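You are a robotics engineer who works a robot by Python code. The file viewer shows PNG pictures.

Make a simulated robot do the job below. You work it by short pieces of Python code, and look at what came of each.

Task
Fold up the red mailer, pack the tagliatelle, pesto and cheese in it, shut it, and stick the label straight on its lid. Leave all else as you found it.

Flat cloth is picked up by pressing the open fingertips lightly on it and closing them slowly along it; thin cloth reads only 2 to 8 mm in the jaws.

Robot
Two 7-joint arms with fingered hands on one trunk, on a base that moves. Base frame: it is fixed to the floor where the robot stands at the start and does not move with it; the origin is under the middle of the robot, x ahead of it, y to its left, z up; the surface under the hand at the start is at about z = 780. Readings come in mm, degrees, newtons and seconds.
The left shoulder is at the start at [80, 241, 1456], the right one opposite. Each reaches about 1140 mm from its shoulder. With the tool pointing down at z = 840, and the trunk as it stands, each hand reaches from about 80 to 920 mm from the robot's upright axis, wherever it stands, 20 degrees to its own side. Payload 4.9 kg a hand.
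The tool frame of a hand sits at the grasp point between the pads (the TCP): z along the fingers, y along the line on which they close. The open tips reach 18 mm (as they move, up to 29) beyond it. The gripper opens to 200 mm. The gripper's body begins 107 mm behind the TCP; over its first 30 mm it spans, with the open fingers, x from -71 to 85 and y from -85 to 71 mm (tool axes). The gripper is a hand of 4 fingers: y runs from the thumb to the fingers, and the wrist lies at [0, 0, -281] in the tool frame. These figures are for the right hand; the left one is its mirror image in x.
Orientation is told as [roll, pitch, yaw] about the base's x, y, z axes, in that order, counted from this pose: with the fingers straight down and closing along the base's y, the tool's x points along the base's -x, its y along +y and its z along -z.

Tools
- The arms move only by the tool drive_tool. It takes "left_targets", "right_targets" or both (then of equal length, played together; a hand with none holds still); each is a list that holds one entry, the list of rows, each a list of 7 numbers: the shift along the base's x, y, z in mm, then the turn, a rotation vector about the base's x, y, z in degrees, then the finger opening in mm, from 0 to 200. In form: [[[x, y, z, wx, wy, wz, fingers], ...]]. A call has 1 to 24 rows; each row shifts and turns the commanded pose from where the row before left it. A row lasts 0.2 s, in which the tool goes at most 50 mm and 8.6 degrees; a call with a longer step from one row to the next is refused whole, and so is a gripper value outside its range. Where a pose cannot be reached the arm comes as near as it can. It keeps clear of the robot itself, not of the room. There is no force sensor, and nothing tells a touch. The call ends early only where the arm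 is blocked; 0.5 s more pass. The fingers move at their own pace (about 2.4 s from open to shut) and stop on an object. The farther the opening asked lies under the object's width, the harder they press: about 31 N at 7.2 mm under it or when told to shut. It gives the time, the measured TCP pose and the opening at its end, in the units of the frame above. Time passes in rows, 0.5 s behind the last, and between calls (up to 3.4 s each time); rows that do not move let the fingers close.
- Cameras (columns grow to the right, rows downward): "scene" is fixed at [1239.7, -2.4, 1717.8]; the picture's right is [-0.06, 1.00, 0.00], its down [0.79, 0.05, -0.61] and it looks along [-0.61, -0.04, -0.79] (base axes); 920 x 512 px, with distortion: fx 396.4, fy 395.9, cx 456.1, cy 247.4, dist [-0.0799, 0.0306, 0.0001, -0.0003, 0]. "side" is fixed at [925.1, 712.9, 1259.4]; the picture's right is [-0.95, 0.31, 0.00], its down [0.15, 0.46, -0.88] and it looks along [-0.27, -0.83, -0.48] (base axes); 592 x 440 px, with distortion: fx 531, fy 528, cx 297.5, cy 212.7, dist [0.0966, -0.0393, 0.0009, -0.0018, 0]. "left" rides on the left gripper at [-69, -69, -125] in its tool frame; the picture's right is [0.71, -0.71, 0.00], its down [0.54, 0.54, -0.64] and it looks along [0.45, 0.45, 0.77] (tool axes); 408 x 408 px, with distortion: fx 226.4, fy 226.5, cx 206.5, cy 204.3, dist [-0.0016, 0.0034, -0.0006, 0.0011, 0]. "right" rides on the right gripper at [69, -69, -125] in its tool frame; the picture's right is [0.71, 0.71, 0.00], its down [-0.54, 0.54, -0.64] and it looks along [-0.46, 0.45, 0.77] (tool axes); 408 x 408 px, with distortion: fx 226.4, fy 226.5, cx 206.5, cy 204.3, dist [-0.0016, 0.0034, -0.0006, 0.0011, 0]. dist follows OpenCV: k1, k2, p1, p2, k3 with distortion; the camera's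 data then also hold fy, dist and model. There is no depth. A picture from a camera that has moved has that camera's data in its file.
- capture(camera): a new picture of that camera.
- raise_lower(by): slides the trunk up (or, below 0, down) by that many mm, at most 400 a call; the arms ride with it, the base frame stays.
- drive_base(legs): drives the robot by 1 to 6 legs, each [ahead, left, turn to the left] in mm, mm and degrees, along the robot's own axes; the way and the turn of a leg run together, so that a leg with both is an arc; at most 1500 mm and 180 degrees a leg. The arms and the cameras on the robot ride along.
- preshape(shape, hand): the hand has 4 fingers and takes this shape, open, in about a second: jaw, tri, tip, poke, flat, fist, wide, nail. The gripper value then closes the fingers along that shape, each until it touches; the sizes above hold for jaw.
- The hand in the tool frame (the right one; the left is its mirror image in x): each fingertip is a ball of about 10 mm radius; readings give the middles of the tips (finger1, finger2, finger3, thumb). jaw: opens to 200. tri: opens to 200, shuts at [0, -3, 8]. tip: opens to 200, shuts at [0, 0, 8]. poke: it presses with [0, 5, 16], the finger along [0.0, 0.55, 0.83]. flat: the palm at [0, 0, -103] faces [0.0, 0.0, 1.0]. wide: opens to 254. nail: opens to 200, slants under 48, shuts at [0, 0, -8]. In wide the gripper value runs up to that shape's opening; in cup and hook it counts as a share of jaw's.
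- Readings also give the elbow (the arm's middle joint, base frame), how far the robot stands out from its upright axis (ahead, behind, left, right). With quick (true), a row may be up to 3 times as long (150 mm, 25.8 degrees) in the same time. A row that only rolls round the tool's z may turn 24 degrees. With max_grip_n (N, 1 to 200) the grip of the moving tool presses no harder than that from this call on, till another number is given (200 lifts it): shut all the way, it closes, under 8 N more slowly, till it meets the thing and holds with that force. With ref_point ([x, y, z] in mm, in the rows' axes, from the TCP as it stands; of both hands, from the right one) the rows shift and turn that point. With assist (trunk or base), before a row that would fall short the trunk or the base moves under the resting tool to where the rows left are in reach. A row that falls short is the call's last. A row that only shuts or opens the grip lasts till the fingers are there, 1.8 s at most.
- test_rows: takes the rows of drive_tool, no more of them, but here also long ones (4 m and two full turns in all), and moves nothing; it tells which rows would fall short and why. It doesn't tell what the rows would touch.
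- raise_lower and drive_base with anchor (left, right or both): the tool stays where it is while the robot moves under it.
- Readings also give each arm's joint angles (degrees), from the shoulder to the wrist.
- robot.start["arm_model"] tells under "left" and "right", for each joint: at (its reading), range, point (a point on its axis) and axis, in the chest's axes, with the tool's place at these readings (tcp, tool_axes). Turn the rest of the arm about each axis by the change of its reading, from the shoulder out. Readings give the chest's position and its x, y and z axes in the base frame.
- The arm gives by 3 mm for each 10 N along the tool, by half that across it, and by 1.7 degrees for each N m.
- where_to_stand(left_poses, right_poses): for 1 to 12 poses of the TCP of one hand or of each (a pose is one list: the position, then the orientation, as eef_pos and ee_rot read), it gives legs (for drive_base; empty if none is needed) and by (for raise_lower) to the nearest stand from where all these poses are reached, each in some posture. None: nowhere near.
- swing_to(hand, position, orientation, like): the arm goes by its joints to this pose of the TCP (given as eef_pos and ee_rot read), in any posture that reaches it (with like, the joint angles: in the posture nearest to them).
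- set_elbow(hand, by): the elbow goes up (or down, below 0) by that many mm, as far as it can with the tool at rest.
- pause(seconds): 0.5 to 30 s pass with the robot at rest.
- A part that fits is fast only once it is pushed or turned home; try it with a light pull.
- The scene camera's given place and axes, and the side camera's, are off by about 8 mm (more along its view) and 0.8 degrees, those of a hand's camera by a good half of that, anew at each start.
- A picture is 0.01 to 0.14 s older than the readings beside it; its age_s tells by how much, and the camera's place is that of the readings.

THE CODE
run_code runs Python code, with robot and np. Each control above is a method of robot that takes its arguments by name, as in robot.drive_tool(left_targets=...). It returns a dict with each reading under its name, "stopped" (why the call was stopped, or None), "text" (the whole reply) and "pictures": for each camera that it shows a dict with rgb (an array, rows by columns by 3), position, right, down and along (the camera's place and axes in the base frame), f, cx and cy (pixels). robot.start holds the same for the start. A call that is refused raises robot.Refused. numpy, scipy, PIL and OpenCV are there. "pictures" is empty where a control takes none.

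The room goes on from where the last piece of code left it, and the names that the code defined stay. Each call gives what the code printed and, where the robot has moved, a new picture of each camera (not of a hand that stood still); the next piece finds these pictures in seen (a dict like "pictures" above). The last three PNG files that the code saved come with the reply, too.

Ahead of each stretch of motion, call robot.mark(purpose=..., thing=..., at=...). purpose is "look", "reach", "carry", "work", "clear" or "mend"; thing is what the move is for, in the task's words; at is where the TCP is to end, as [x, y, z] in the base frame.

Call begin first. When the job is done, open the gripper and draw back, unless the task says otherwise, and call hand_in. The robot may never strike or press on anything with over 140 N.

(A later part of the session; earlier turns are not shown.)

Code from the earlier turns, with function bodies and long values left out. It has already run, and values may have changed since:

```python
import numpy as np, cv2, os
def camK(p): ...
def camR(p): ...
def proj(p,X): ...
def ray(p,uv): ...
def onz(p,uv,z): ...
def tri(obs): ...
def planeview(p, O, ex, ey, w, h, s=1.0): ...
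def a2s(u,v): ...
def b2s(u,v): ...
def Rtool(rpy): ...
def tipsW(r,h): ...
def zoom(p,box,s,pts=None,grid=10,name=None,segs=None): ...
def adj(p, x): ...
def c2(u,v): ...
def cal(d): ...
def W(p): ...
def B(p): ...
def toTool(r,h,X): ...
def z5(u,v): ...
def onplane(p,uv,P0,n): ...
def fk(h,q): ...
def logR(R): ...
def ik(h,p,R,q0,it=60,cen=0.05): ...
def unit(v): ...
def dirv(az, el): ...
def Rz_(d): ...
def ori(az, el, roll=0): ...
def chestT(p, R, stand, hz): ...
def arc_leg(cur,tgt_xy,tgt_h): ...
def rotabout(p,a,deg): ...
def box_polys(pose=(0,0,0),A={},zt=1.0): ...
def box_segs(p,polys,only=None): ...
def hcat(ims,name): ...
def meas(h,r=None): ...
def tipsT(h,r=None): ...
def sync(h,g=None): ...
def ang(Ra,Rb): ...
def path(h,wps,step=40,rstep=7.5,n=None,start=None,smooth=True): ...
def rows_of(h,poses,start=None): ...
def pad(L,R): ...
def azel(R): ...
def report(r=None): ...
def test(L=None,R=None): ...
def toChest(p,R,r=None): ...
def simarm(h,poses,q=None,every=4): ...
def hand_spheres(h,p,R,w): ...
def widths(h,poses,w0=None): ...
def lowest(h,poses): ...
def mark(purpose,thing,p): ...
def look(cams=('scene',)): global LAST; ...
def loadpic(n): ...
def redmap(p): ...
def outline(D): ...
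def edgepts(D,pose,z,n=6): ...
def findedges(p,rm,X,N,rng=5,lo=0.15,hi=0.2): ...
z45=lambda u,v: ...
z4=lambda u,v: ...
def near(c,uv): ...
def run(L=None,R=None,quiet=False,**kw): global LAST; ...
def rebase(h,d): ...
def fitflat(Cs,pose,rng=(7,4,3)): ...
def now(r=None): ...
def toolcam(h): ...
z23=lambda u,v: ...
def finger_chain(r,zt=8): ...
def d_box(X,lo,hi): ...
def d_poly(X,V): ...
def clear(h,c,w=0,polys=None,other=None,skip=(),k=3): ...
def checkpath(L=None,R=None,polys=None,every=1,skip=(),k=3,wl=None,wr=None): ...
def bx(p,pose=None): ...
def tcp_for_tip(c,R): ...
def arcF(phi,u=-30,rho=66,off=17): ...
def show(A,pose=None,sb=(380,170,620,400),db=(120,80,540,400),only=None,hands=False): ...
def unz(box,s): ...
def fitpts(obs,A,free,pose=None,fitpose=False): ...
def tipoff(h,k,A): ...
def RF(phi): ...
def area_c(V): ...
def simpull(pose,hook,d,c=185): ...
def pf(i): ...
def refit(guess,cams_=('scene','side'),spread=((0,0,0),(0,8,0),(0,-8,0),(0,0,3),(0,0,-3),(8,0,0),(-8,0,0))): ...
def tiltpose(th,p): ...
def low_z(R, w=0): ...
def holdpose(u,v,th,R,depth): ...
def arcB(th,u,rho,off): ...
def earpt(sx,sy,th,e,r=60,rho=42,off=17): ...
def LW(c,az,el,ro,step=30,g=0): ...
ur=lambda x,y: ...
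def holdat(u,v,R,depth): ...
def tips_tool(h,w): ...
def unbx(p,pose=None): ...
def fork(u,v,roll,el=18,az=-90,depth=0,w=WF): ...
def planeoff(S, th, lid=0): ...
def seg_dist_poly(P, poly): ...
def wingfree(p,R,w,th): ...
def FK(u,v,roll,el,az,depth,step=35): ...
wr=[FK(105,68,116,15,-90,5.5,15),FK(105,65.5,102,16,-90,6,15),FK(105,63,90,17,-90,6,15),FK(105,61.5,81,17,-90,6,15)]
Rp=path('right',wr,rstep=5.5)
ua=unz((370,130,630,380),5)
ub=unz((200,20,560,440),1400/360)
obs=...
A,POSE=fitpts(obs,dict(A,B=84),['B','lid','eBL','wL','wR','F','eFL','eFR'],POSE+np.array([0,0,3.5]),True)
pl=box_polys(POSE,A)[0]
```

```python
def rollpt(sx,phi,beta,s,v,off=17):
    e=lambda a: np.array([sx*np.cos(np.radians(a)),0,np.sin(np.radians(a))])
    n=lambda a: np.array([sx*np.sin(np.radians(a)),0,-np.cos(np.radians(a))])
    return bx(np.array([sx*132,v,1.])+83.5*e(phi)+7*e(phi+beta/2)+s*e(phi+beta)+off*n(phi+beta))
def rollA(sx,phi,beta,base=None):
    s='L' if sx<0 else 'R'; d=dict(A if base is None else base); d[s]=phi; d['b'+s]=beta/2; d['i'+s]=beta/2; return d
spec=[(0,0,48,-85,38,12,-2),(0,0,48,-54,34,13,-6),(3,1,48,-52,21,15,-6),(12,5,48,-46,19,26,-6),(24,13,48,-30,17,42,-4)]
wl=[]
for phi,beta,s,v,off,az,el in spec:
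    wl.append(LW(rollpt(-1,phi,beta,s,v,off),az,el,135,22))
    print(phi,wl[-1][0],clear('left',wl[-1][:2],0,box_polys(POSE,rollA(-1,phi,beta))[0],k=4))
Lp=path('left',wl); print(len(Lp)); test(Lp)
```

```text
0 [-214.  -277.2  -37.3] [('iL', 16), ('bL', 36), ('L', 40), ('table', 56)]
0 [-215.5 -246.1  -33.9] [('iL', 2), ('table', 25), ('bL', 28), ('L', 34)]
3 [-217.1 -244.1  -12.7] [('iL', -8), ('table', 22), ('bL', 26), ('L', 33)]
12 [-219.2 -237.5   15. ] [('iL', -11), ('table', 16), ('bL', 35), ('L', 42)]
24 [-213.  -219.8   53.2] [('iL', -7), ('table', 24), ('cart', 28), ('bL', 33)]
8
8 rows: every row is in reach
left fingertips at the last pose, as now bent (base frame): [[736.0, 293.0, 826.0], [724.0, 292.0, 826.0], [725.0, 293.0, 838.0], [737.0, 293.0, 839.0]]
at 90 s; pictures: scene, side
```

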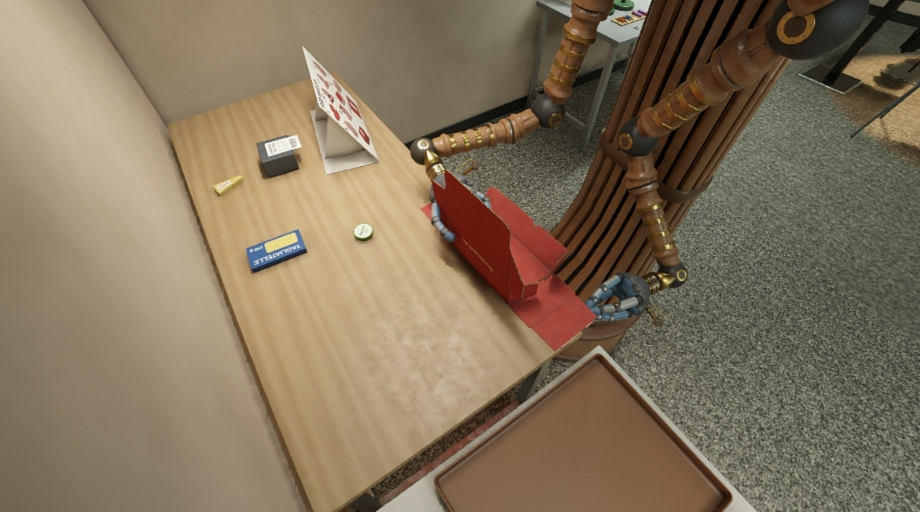

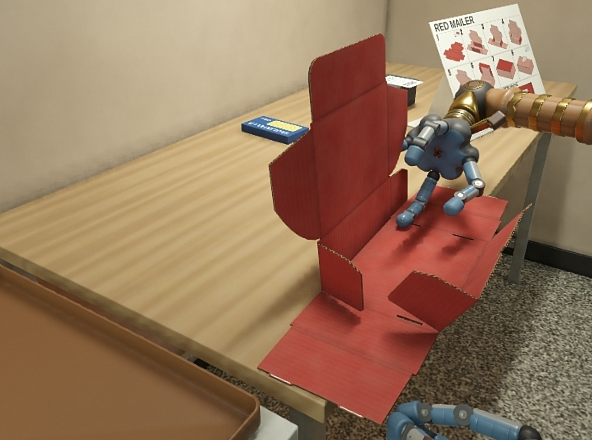

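```python
spec=[(0,0,38,-85,38,10,-2),(0,0,38,-54,34,9,-6),(3,1,38,-53,27,9,-6),(13,5,38,-53,26,10,-6),(26,13,40,-52,23,14,-5)]
wl=[]
for phi,beta,s,v,off,az,el in spec:
    wl.append(LW(rollpt(-1,phi,beta,s,v,off),az,el,135+0.4*(phi+beta),20))
    print(phi,wl[-1][0],clear('left',wl[-1][:2],0,box_polys(POSE,rollA(-1,phi,beta))[0],k=4))
Lp=path('left',wl); print(len(Lp))
mark('work','red mailer: left side wall',wl[-1][0])
run(Lp)
C=look(['scene','side','right','left'])
A=rollA(-1,26,13)
show(A,POSE,sb=(410,170,640,380),db=(220,140,520,440))
```

```text
0 [-203.7 -276.8  -37.3] [('iL', 16), ('bL', 28), ('L', 32), ('table', 56)]
0 [-204.9 -245.8  -33.9] [('iL', 3), ('bL', 17), ('L', 22), ('table', 25)]
3 [-206.6 -244.9  -19.4] [('iL', -3), ('bL', 14), ('L', 20), ('table', 23)]
13 [-208.9 -245.     7.7] [('iL', -5), ('bL', 16), ('L', 22), ('table', 23)]
26 [-203.8 -243.6   47.9] [('iL', -7), ('bL', 22), ('L', 29), ('table', 43)]
7
left pos [-201.6 -241.6   47.4] err [ 2.1  1.9 -0.5] roterr [-0.3  0.5  0.2] azelroll [ 13.8  -4.6 151. ] w 0.2 q [84.8, -36.3, -7.9, 91.6, 89.8, -90.3, 84.6] elbow [  31. -609.  289.]
   tips [[-205.7, -231.4, 43.2], [-194.0, -232.4, 38.2], [-193.1, -235.0, 52.6], [-203.5, -232.3, 55.8]]
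right pos [ 144.7 -124.8   88.3] err [-1.1  0.6  6.3] roterr [-0.3  0.  -0.2] azelroll [-88.3  17.   81.4] w 122.8 q [10.0, 4.5, 3.5, 82.5, 71.7, -102.2, -15.6] elbow [ 303. -526.  232.]
   tips [[115.6, -134.9, 154.0], [136.2, -54.1, 96.5], [156.4, -114.9, 20.1], [138.7, -195.1, 75.6]]
t 92.1 stopped None chest z 1455.6 {"left joints allow a turn about the tool's z of": [250.0, -90.0]}
at 92 s; pictures: scene, left, side, a.png, b.png
```

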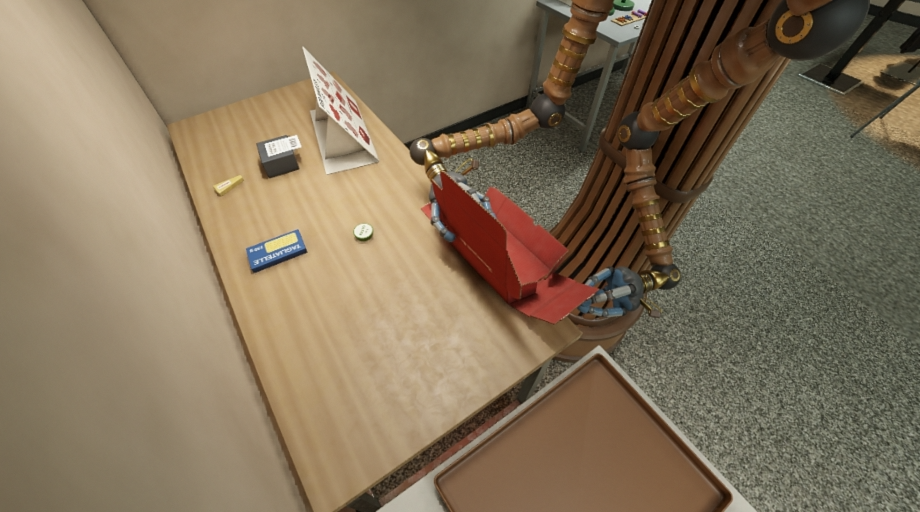

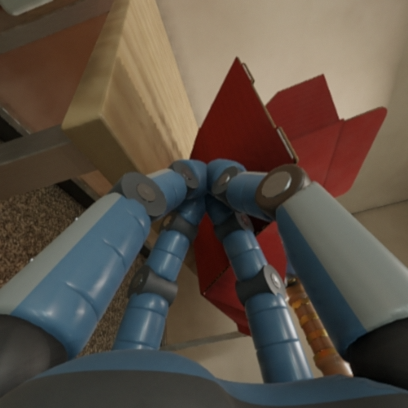

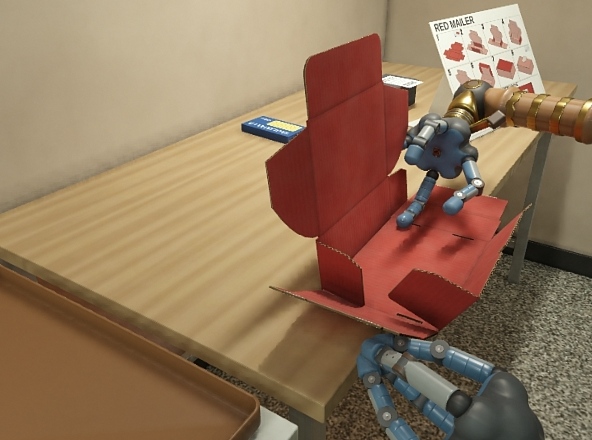

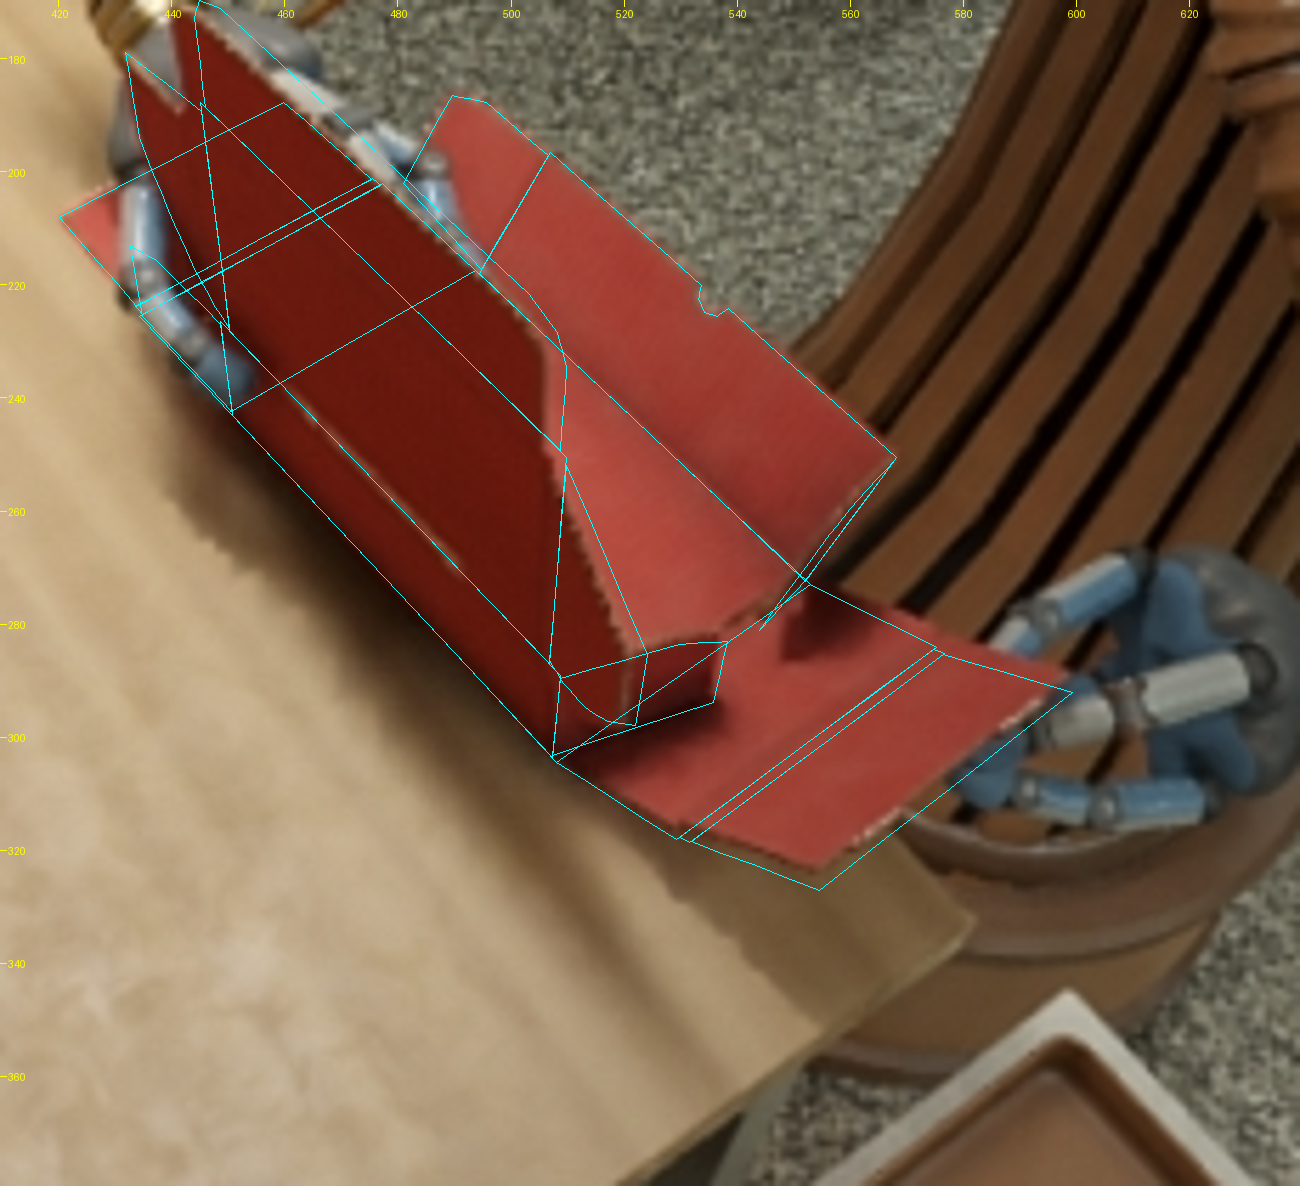

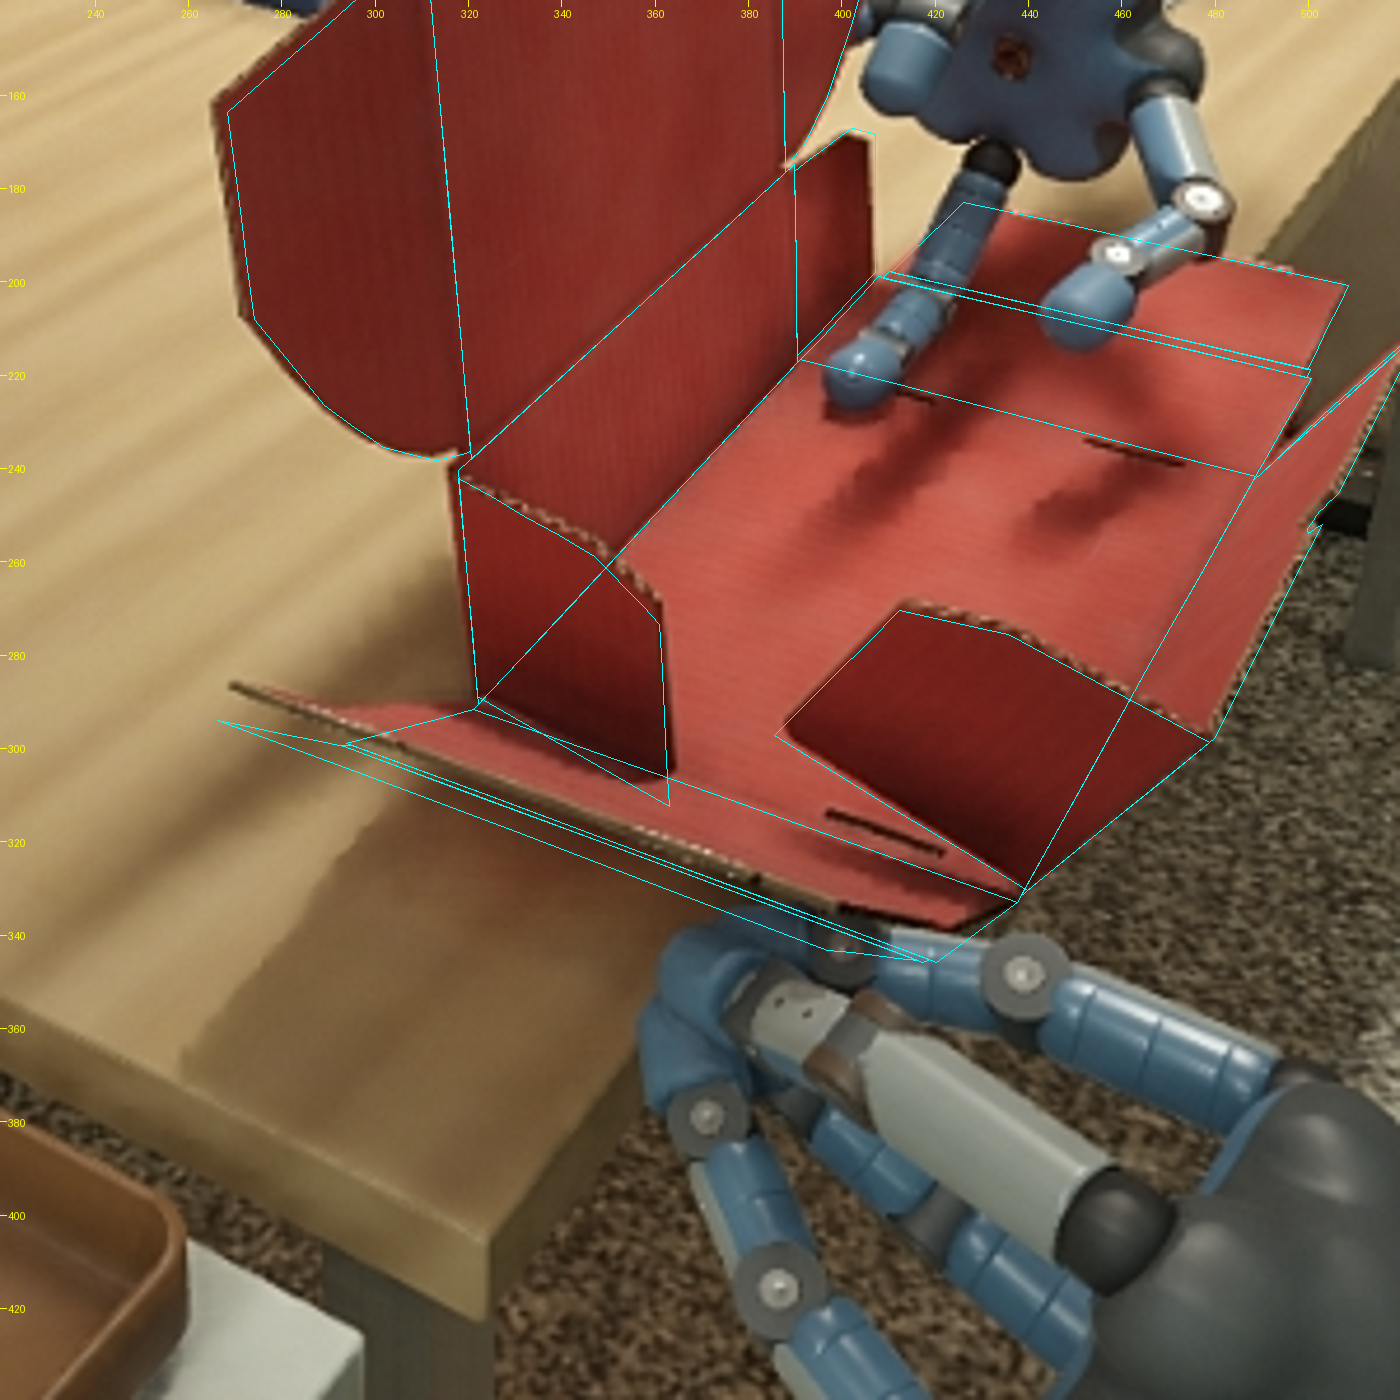

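```python
from scipy.optimize import least_squares
def fitroll(obs,sx,A0,free,phi0,beta0,pose=None,fitpose=False):
    pose=np.array(POSE if pose is None else pose,float)
    def unpack(x):
        a=rollA(sx,x[0],x[1],A0)
        for i,k in enumerate(free): a[k]=x[2+i]
        return a,(x[-3:] if fitpose else pose)
    def res(x):
        a,ps=unpack(x); _,Ts=box_polys(ps,a); r=[]
        for cam,pn,xy,uv in obs:
            X=(Ts[pn]@np.array([xy[0],xy[1],0,1.]))[:3]
            r+=list(np.ravel(projT(C[cam],X))-np.array(uv))
        return np.array(r)
    x0=[phi0,beta0]+[A0.get(k,0) for k in free]+(list(pose) if fitpose else [])
    s=least_squares(res,x0,loss='soft_l1'); a,ps=unpack(s.x)
    print('phi,beta',s.x[:2],{k:round(a[k],1) for k in free},ps,s.fun); return a,np.array(ps)
pl,Ts=box_polys(POSE,A); print(Ts['iL'],(Ts['iL']@np.array([-303.5,80.5,0,1.]))[:3],pl['iL'][2])
print(proj(C['side'],pl['iL'][2]), proj(C['side'],W(pl['iL'][2])))
```

```text
[[   0.8   -0.     0.6   14.3]
 [   0.     1.     0.  -173.2]
 [  -0.6    0.     0.8  -98.7]
 [   0.     0.     0.     1. ]] [-224.9 -103.3   92.3] [-224.9 -103.3   92.3]
[602.6 382.3] [266.3 294. ]
at 92 s; pictures: none, as the robot has not moved
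```

```python
projT=lambda p,X: proj(p,W(X))
ua=unz((410,170,640,380),1300/230); ub=unz((220,140,520,440),1400/300)
obs=[('side','iL',(-303.5,80.5),ub(230,685)),('side','iL',(-303.5,-80.5),ub(840,908)),('side','L',(-215.5,-86),ub(955,924)),('scene','iL',(-303.5,80.5),ua(820,868)),('scene','iL',(-303.5,-80.5),ua(1066,675)),('scene','L',(-215.5,86),ua(675,825)),
('side','eBL',(-211.9,89.5),ub(676,770)),('side','eBL',(-211.9,151),ub(660,600)),('side','wL',(-196,305),ub(213,102)),('side','B',(-129,169.5),ub(449,466))]
A,_=fitroll(obs,-1,A,['B','eBL'],30,13)
```

```text
phi,beta [32.9  5.6] {'B': np.float64(82.2), 'eBL': np.float64(73.9)} [  54.3 -171.5    2.5] [-0.6 -0.4 -0.2 -0.1 -1.7  0.  -0.8  0.8  0.7  0.1 -0.6 -0.4  0.8  4.3  0.7  1.3 -2.4  2.2 -0.   0.7]
at 92 s; pictures: none, as the robot has not moved
```

```python
spec=[(43,9,46,-44,19,23,-2,150),(53,15,56,-22,17,42,4,143),(64,25,62,4,17,58,13,137),(72,42,62,14,17,62,26,135)]
wl=[]
for phi,beta,s,v,off,az,el,ro in spec:
    wl.append(LW(rollpt(-1,phi,beta,s,v,off),az,el,ro,22))
    print(phi,wl[-1][0],clear('left',wl[-1][:2],0,box_polys(POSE,rollA(-1,phi,beta))[0],k=5))
Lp=path('left',wl); print(len(Lp)); test(Lp)
mark('work','red mailer: left side wall',wl[-1][0])
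run(Lp)
C=look(['scene','side','right','left'])
A=rollA(-1,72,42)
show(A,POSE,sb=(430,180,640,360),db=(220,140,520,400),hands=True)
```

```text
43 [-188.1 -234.4   87.3] [('iL', -10), ('bL', 27), ('L', 33), ('eFL', 69), ('table', 69)]
53 [-172.9 -210.   120. ] [('iL', -3), ('bL', 36), ('L', 43), ('eFL', 62), ('eBL', 75)]
64 [-141.4 -180.5  146.6] [('iL', 1), ('bL', 44), ('L', 51), ('eFL', 53), ('eBL', 62)]
72 [-101.  -167.8  154.9] [('iL', 3), ('bL', 44), ('eFL', 47), ('L', 51), ('eBL', 53)]
10
10 rows: every row is in reach
left fingertips at the last pose, as now bent (base frame): [[678.0, 185.0, 924.0], [667.0, 190.0, 923.0], [666.0, 185.0, 935.0], [677.0, 180.0, 936.0]]
left pos [-101.5 -166.7  156. ] err [-0.5  1.2  1.1] roterr [0.2 0.3 0.1] azelroll [ 61.8  26.2 135.3] w 0.2 q [63.5, -19.5, -28.6, 118.3, 55.8, -101.9, 141.0] elbow [ -84. -624.  243.]
   tips [[-99.5, -160.1, 146.4], [-93.6, -170.1, 145.0], [-89.1, -166.7, 156.3], [-94.5, -156.1, 157.6]]
right pos [ 144.6 -125.6   88.5] err [-1.2 -0.3  6.5] roterr [-0.2 -0.1 -0.2] azelroll [-88.2  17.1  81.2] w 124.2 q [10.0, 4.4, 3.5, 82.9, 71.6, -102.2, -15.6] elbow [ 306. -529.  235.]
   tips [[115.4, -135.9, 154.1], [135.7, -54.4, 96.5], [157.5, -114.4, 17.4], [138.6, -195.9, 75.6]]
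t 94.7 stopped None chest z 1454.8 {"left joints allow a turn about the tool's z of": [320.0, -30.0]}
at 95 s; pictures: scene, left, side, a.png, b.png, c.png
```

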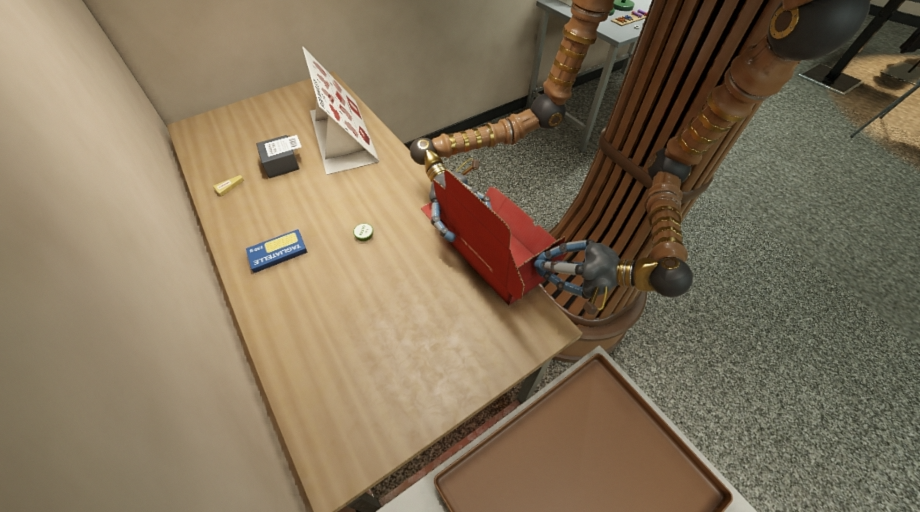

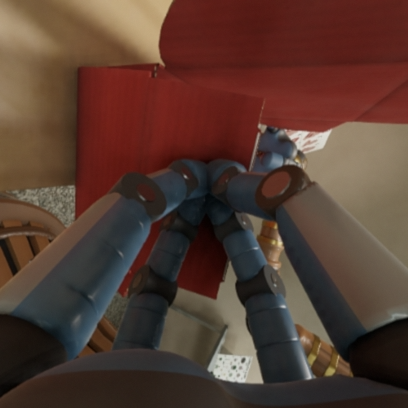

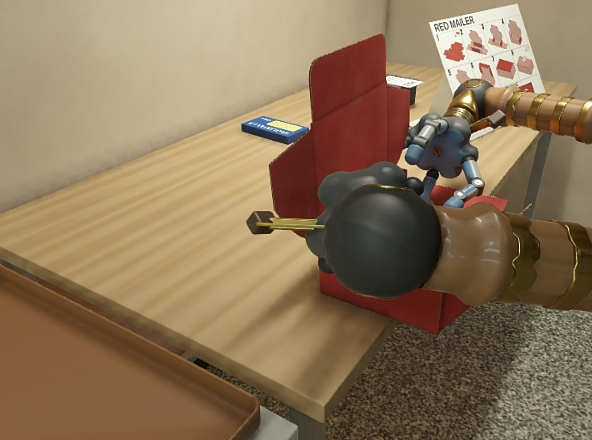

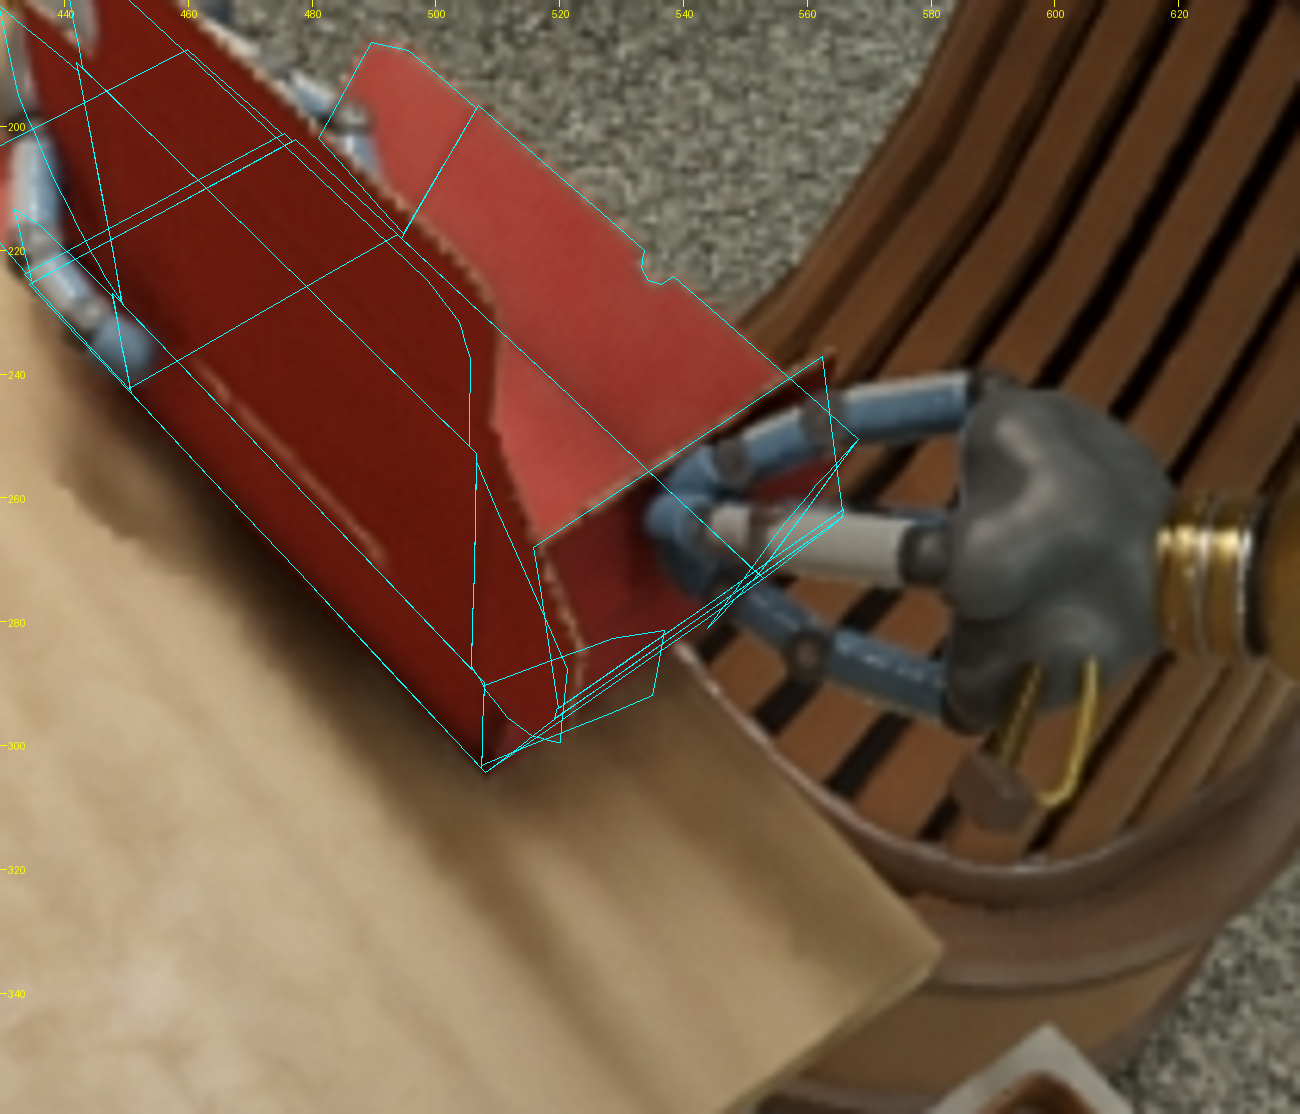

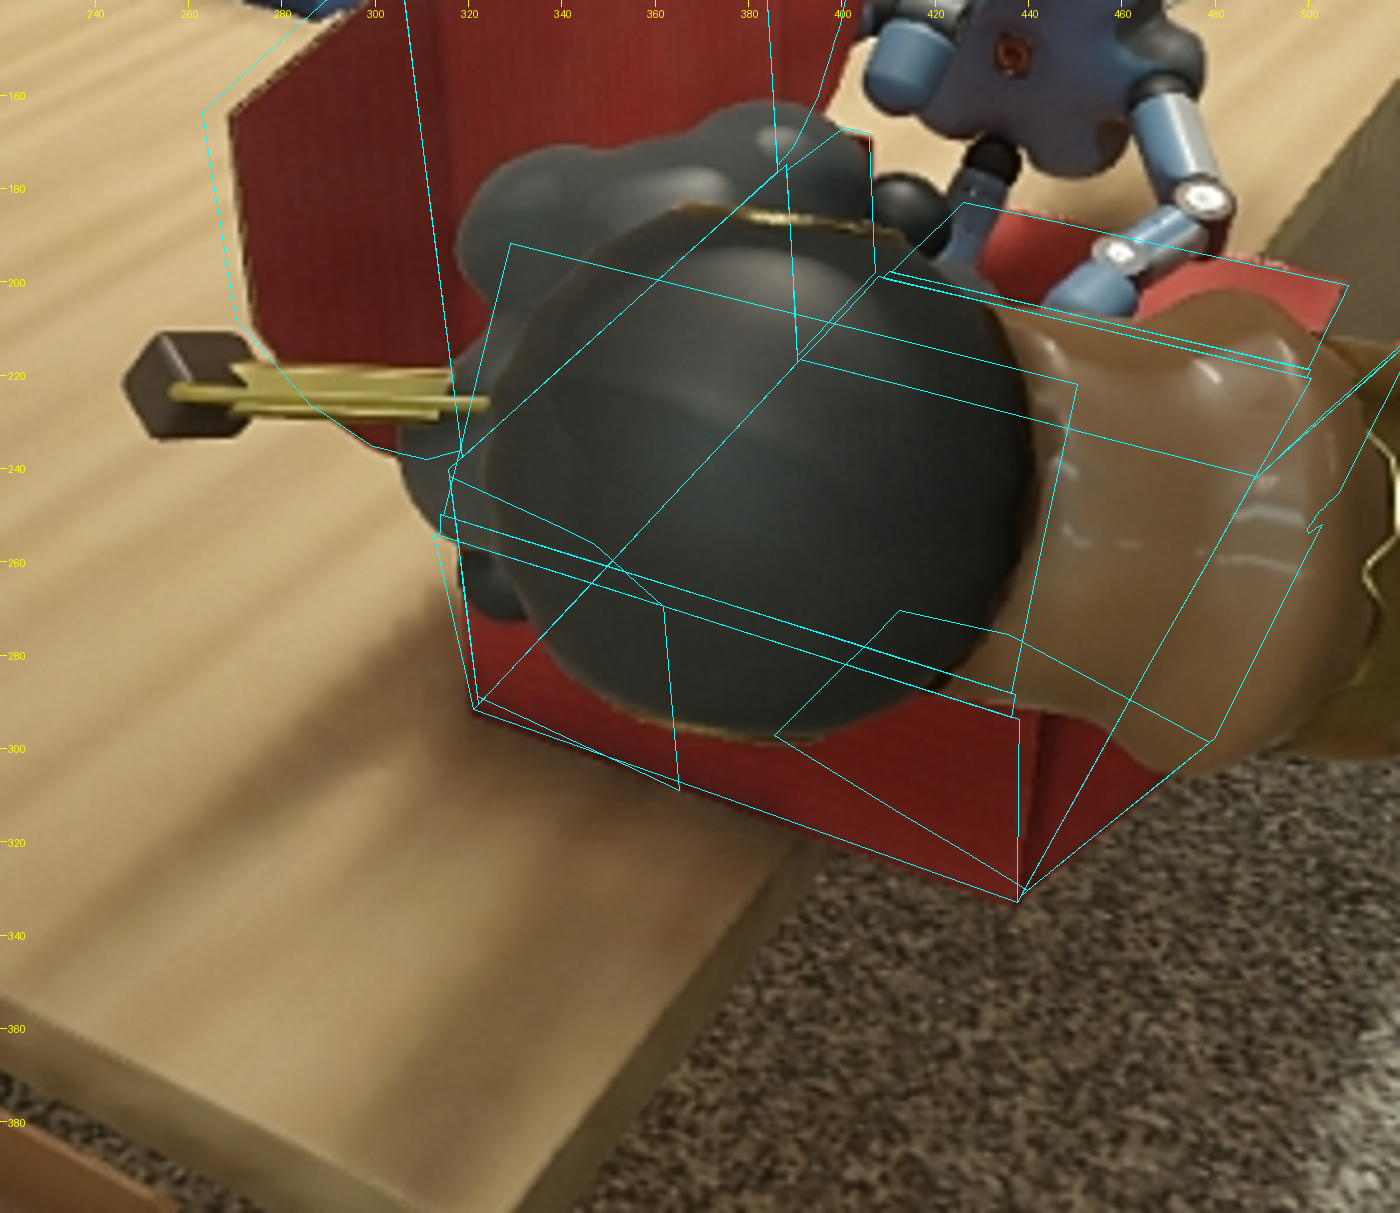

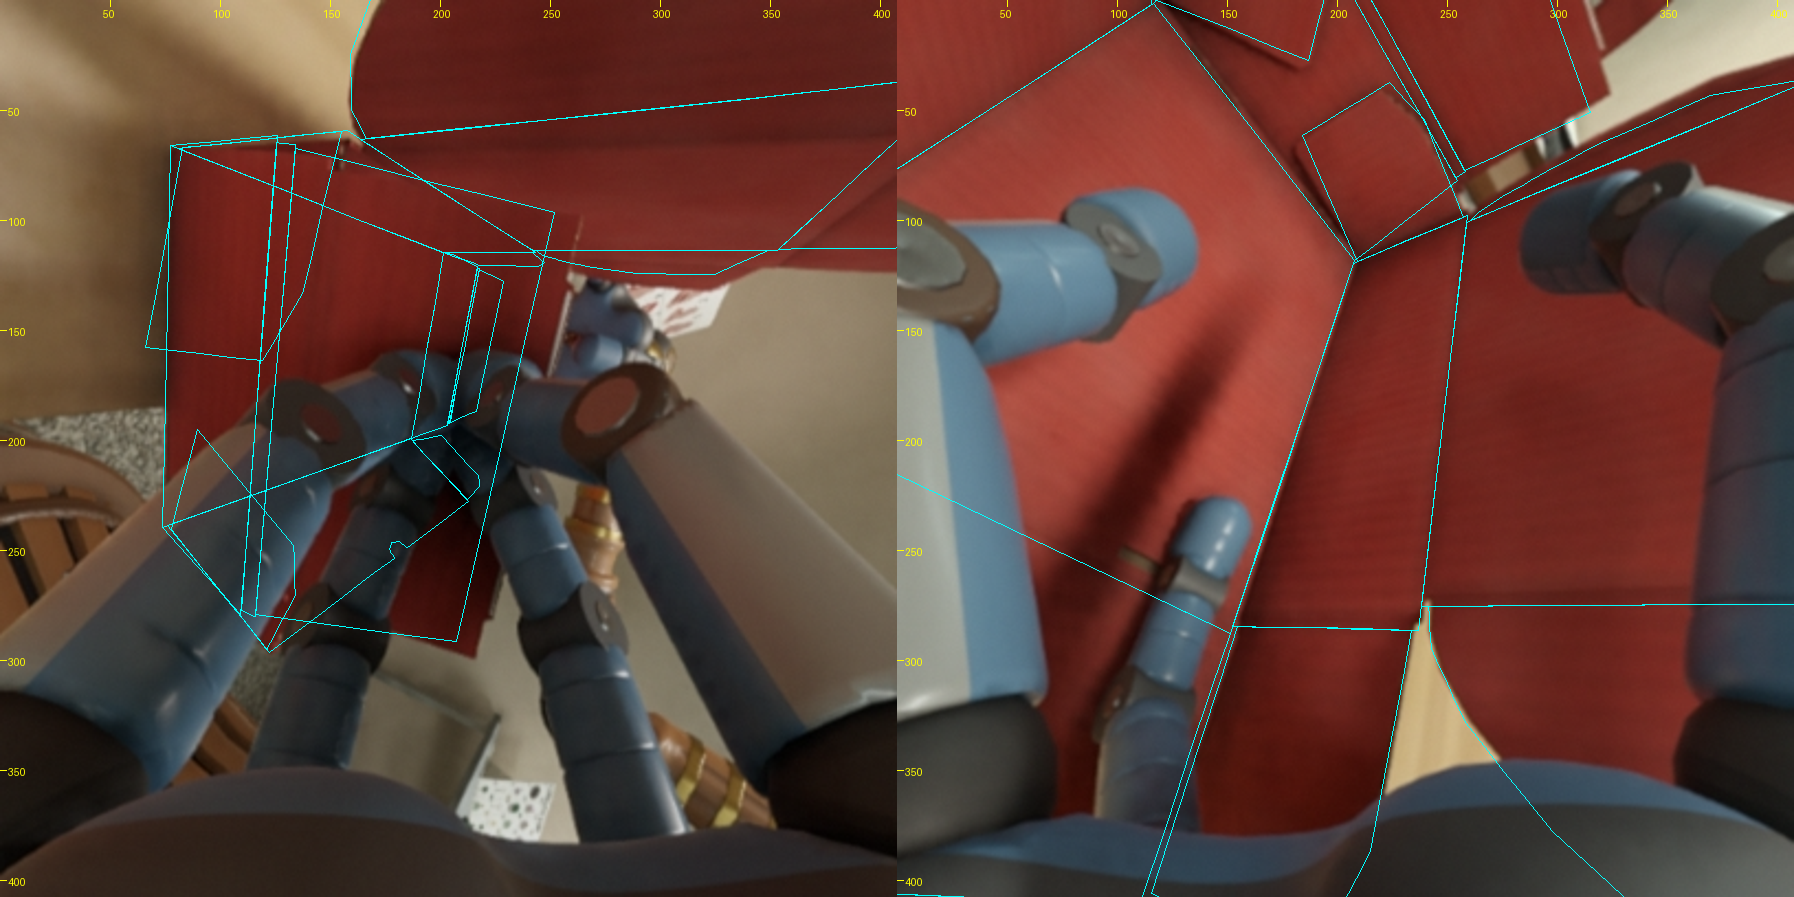

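```python
def rollR(h,sx,ep,t,cam=+1):
    # hand pitched by ep in the u-z plane toward the box centre, tilted t toward the back; finger pairs square to the wall; camera on the back (+1) or front (-1) side
    ep,t=np.radians(ep),np.radians(t); s=-sx
    d=np.array([s*np.cos(t)*np.cos(ep),np.sin(t),-np.cos(t)*np.sin(ep)])
    c=cam*np.array([-s*np.sin(t)*np.cos(ep),np.cos(t),np.sin(t)*np.sin(ep)])
    ct=np.array([-1,-1,0])/2**.5 if h=='left' else np.array([1,-1,0])/2**.5
    Mt=np.stack([ct,np.cross([0,0,1],ct),[0,0,1]],1); Mw=np.stack([c,np.cross(d,c),d],1)
    a=np.radians(POSE[2]); Rz=np.array([[np.cos(a),-np.sin(a),0],[np.sin(a),np.cos(a),0],[0,0,1]])
    return Rz@Mw@Mt.T
A=rollA(-1,88,9); A['B']=84; A['eBL']=88; A['eFL']=88
spec=[(93,22,62,14,15,34),(94,42,62,13,15,46),(93,62,62,12,15,58)]
wl=[]
for phi,beta,s,v,off,ep in spec:
    R=rollR('left',-1,ep,22); wl.append((tcp_for_tip(rollpt(-1,phi,beta,s,v,off),R),R,0,16))
    print(azel(R),wl[-1][0],clear('left',wl[-1][:2],0,box_polys(POSE,rollA(-1,phi,beta))[0],k=5))
Lp=path('left',wl); print(len(Lp)); test(Lp)
mark('work','red mailer: left side wall',wl[-1][0])
run(Lp)
C=look(['scene','side','right','left'])
A=rollA(-1,93,62)
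show(A,POSE,sb=(430,180,640,360),db=(220,140,520,400),hands=True)
```

```text
[ 61.5  31.2 149.2] [ -66.3 -166.2  158.4] [('iL', 0), ('bL', 42), ('eFL', 45), ('L', 49), ('eBL', 58)]
[ 57.3  41.8 156.2] [ -40.8 -166.1  150.5] [('iL', 1), ('bL', 39), ('eFL', 41), ('L', 46), ('eBL', 56)]
[ 50.1  51.8 165.9] [ -24.3 -166.3  137.1] [('iL', 0), ('bL', 37), ('eFL', 37), ('L', 44), ('wL', 53)]
6
6 rows: every row is in reach
left fingertips at the last pose, as now bent (base frame): [[623.0, 138.0, 907.0], [615.0, 145.0, 902.0], [607.0, 137.0, 909.0], [616.0, 131.0, 914.0]]
left pos [ -21.8 -164.4  137.7] err [2.4 1.9 0.6] roterr [-0.1  0.2 -0. ] azelroll [ 50.1  52.1 166.1] w 0.2 q [61.0, -28.3, -47.8, 129.0, 14.2, -93.5, 128.8] elbow [ -21. -660.  268.]
   tips [[-24.4, -156.8, 129.0], [-22.0, -167.1, 123.9], [-11.5, -165.7, 130.9], [-13.1, -154.4, 136.9]]
right pos [ 145.  -125.4   88.3] err [-0.8 -0.   6.3] roterr [-0.1  0.   0.2] azelroll [-88.6  17.   81.2] w 123.6 q [10.0, 4.5, 3.5, 82.7, 71.5, -102.2, -15.8] elbow [ 303. -528.  231.]
   tips [[115.9, -135.9, 154.0], [135.5, -54.2, 96.3], [157.6, -114.0, 17.1], [139.4, -195.7, 75.4]]
t 96.9 stopped None chest z 1457.1 {"left joints allow a turn about the tool's z of": [0.0, -90.0]}
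at 97 s; pictures: scene, left, side, a.png, b.png, c.png
```

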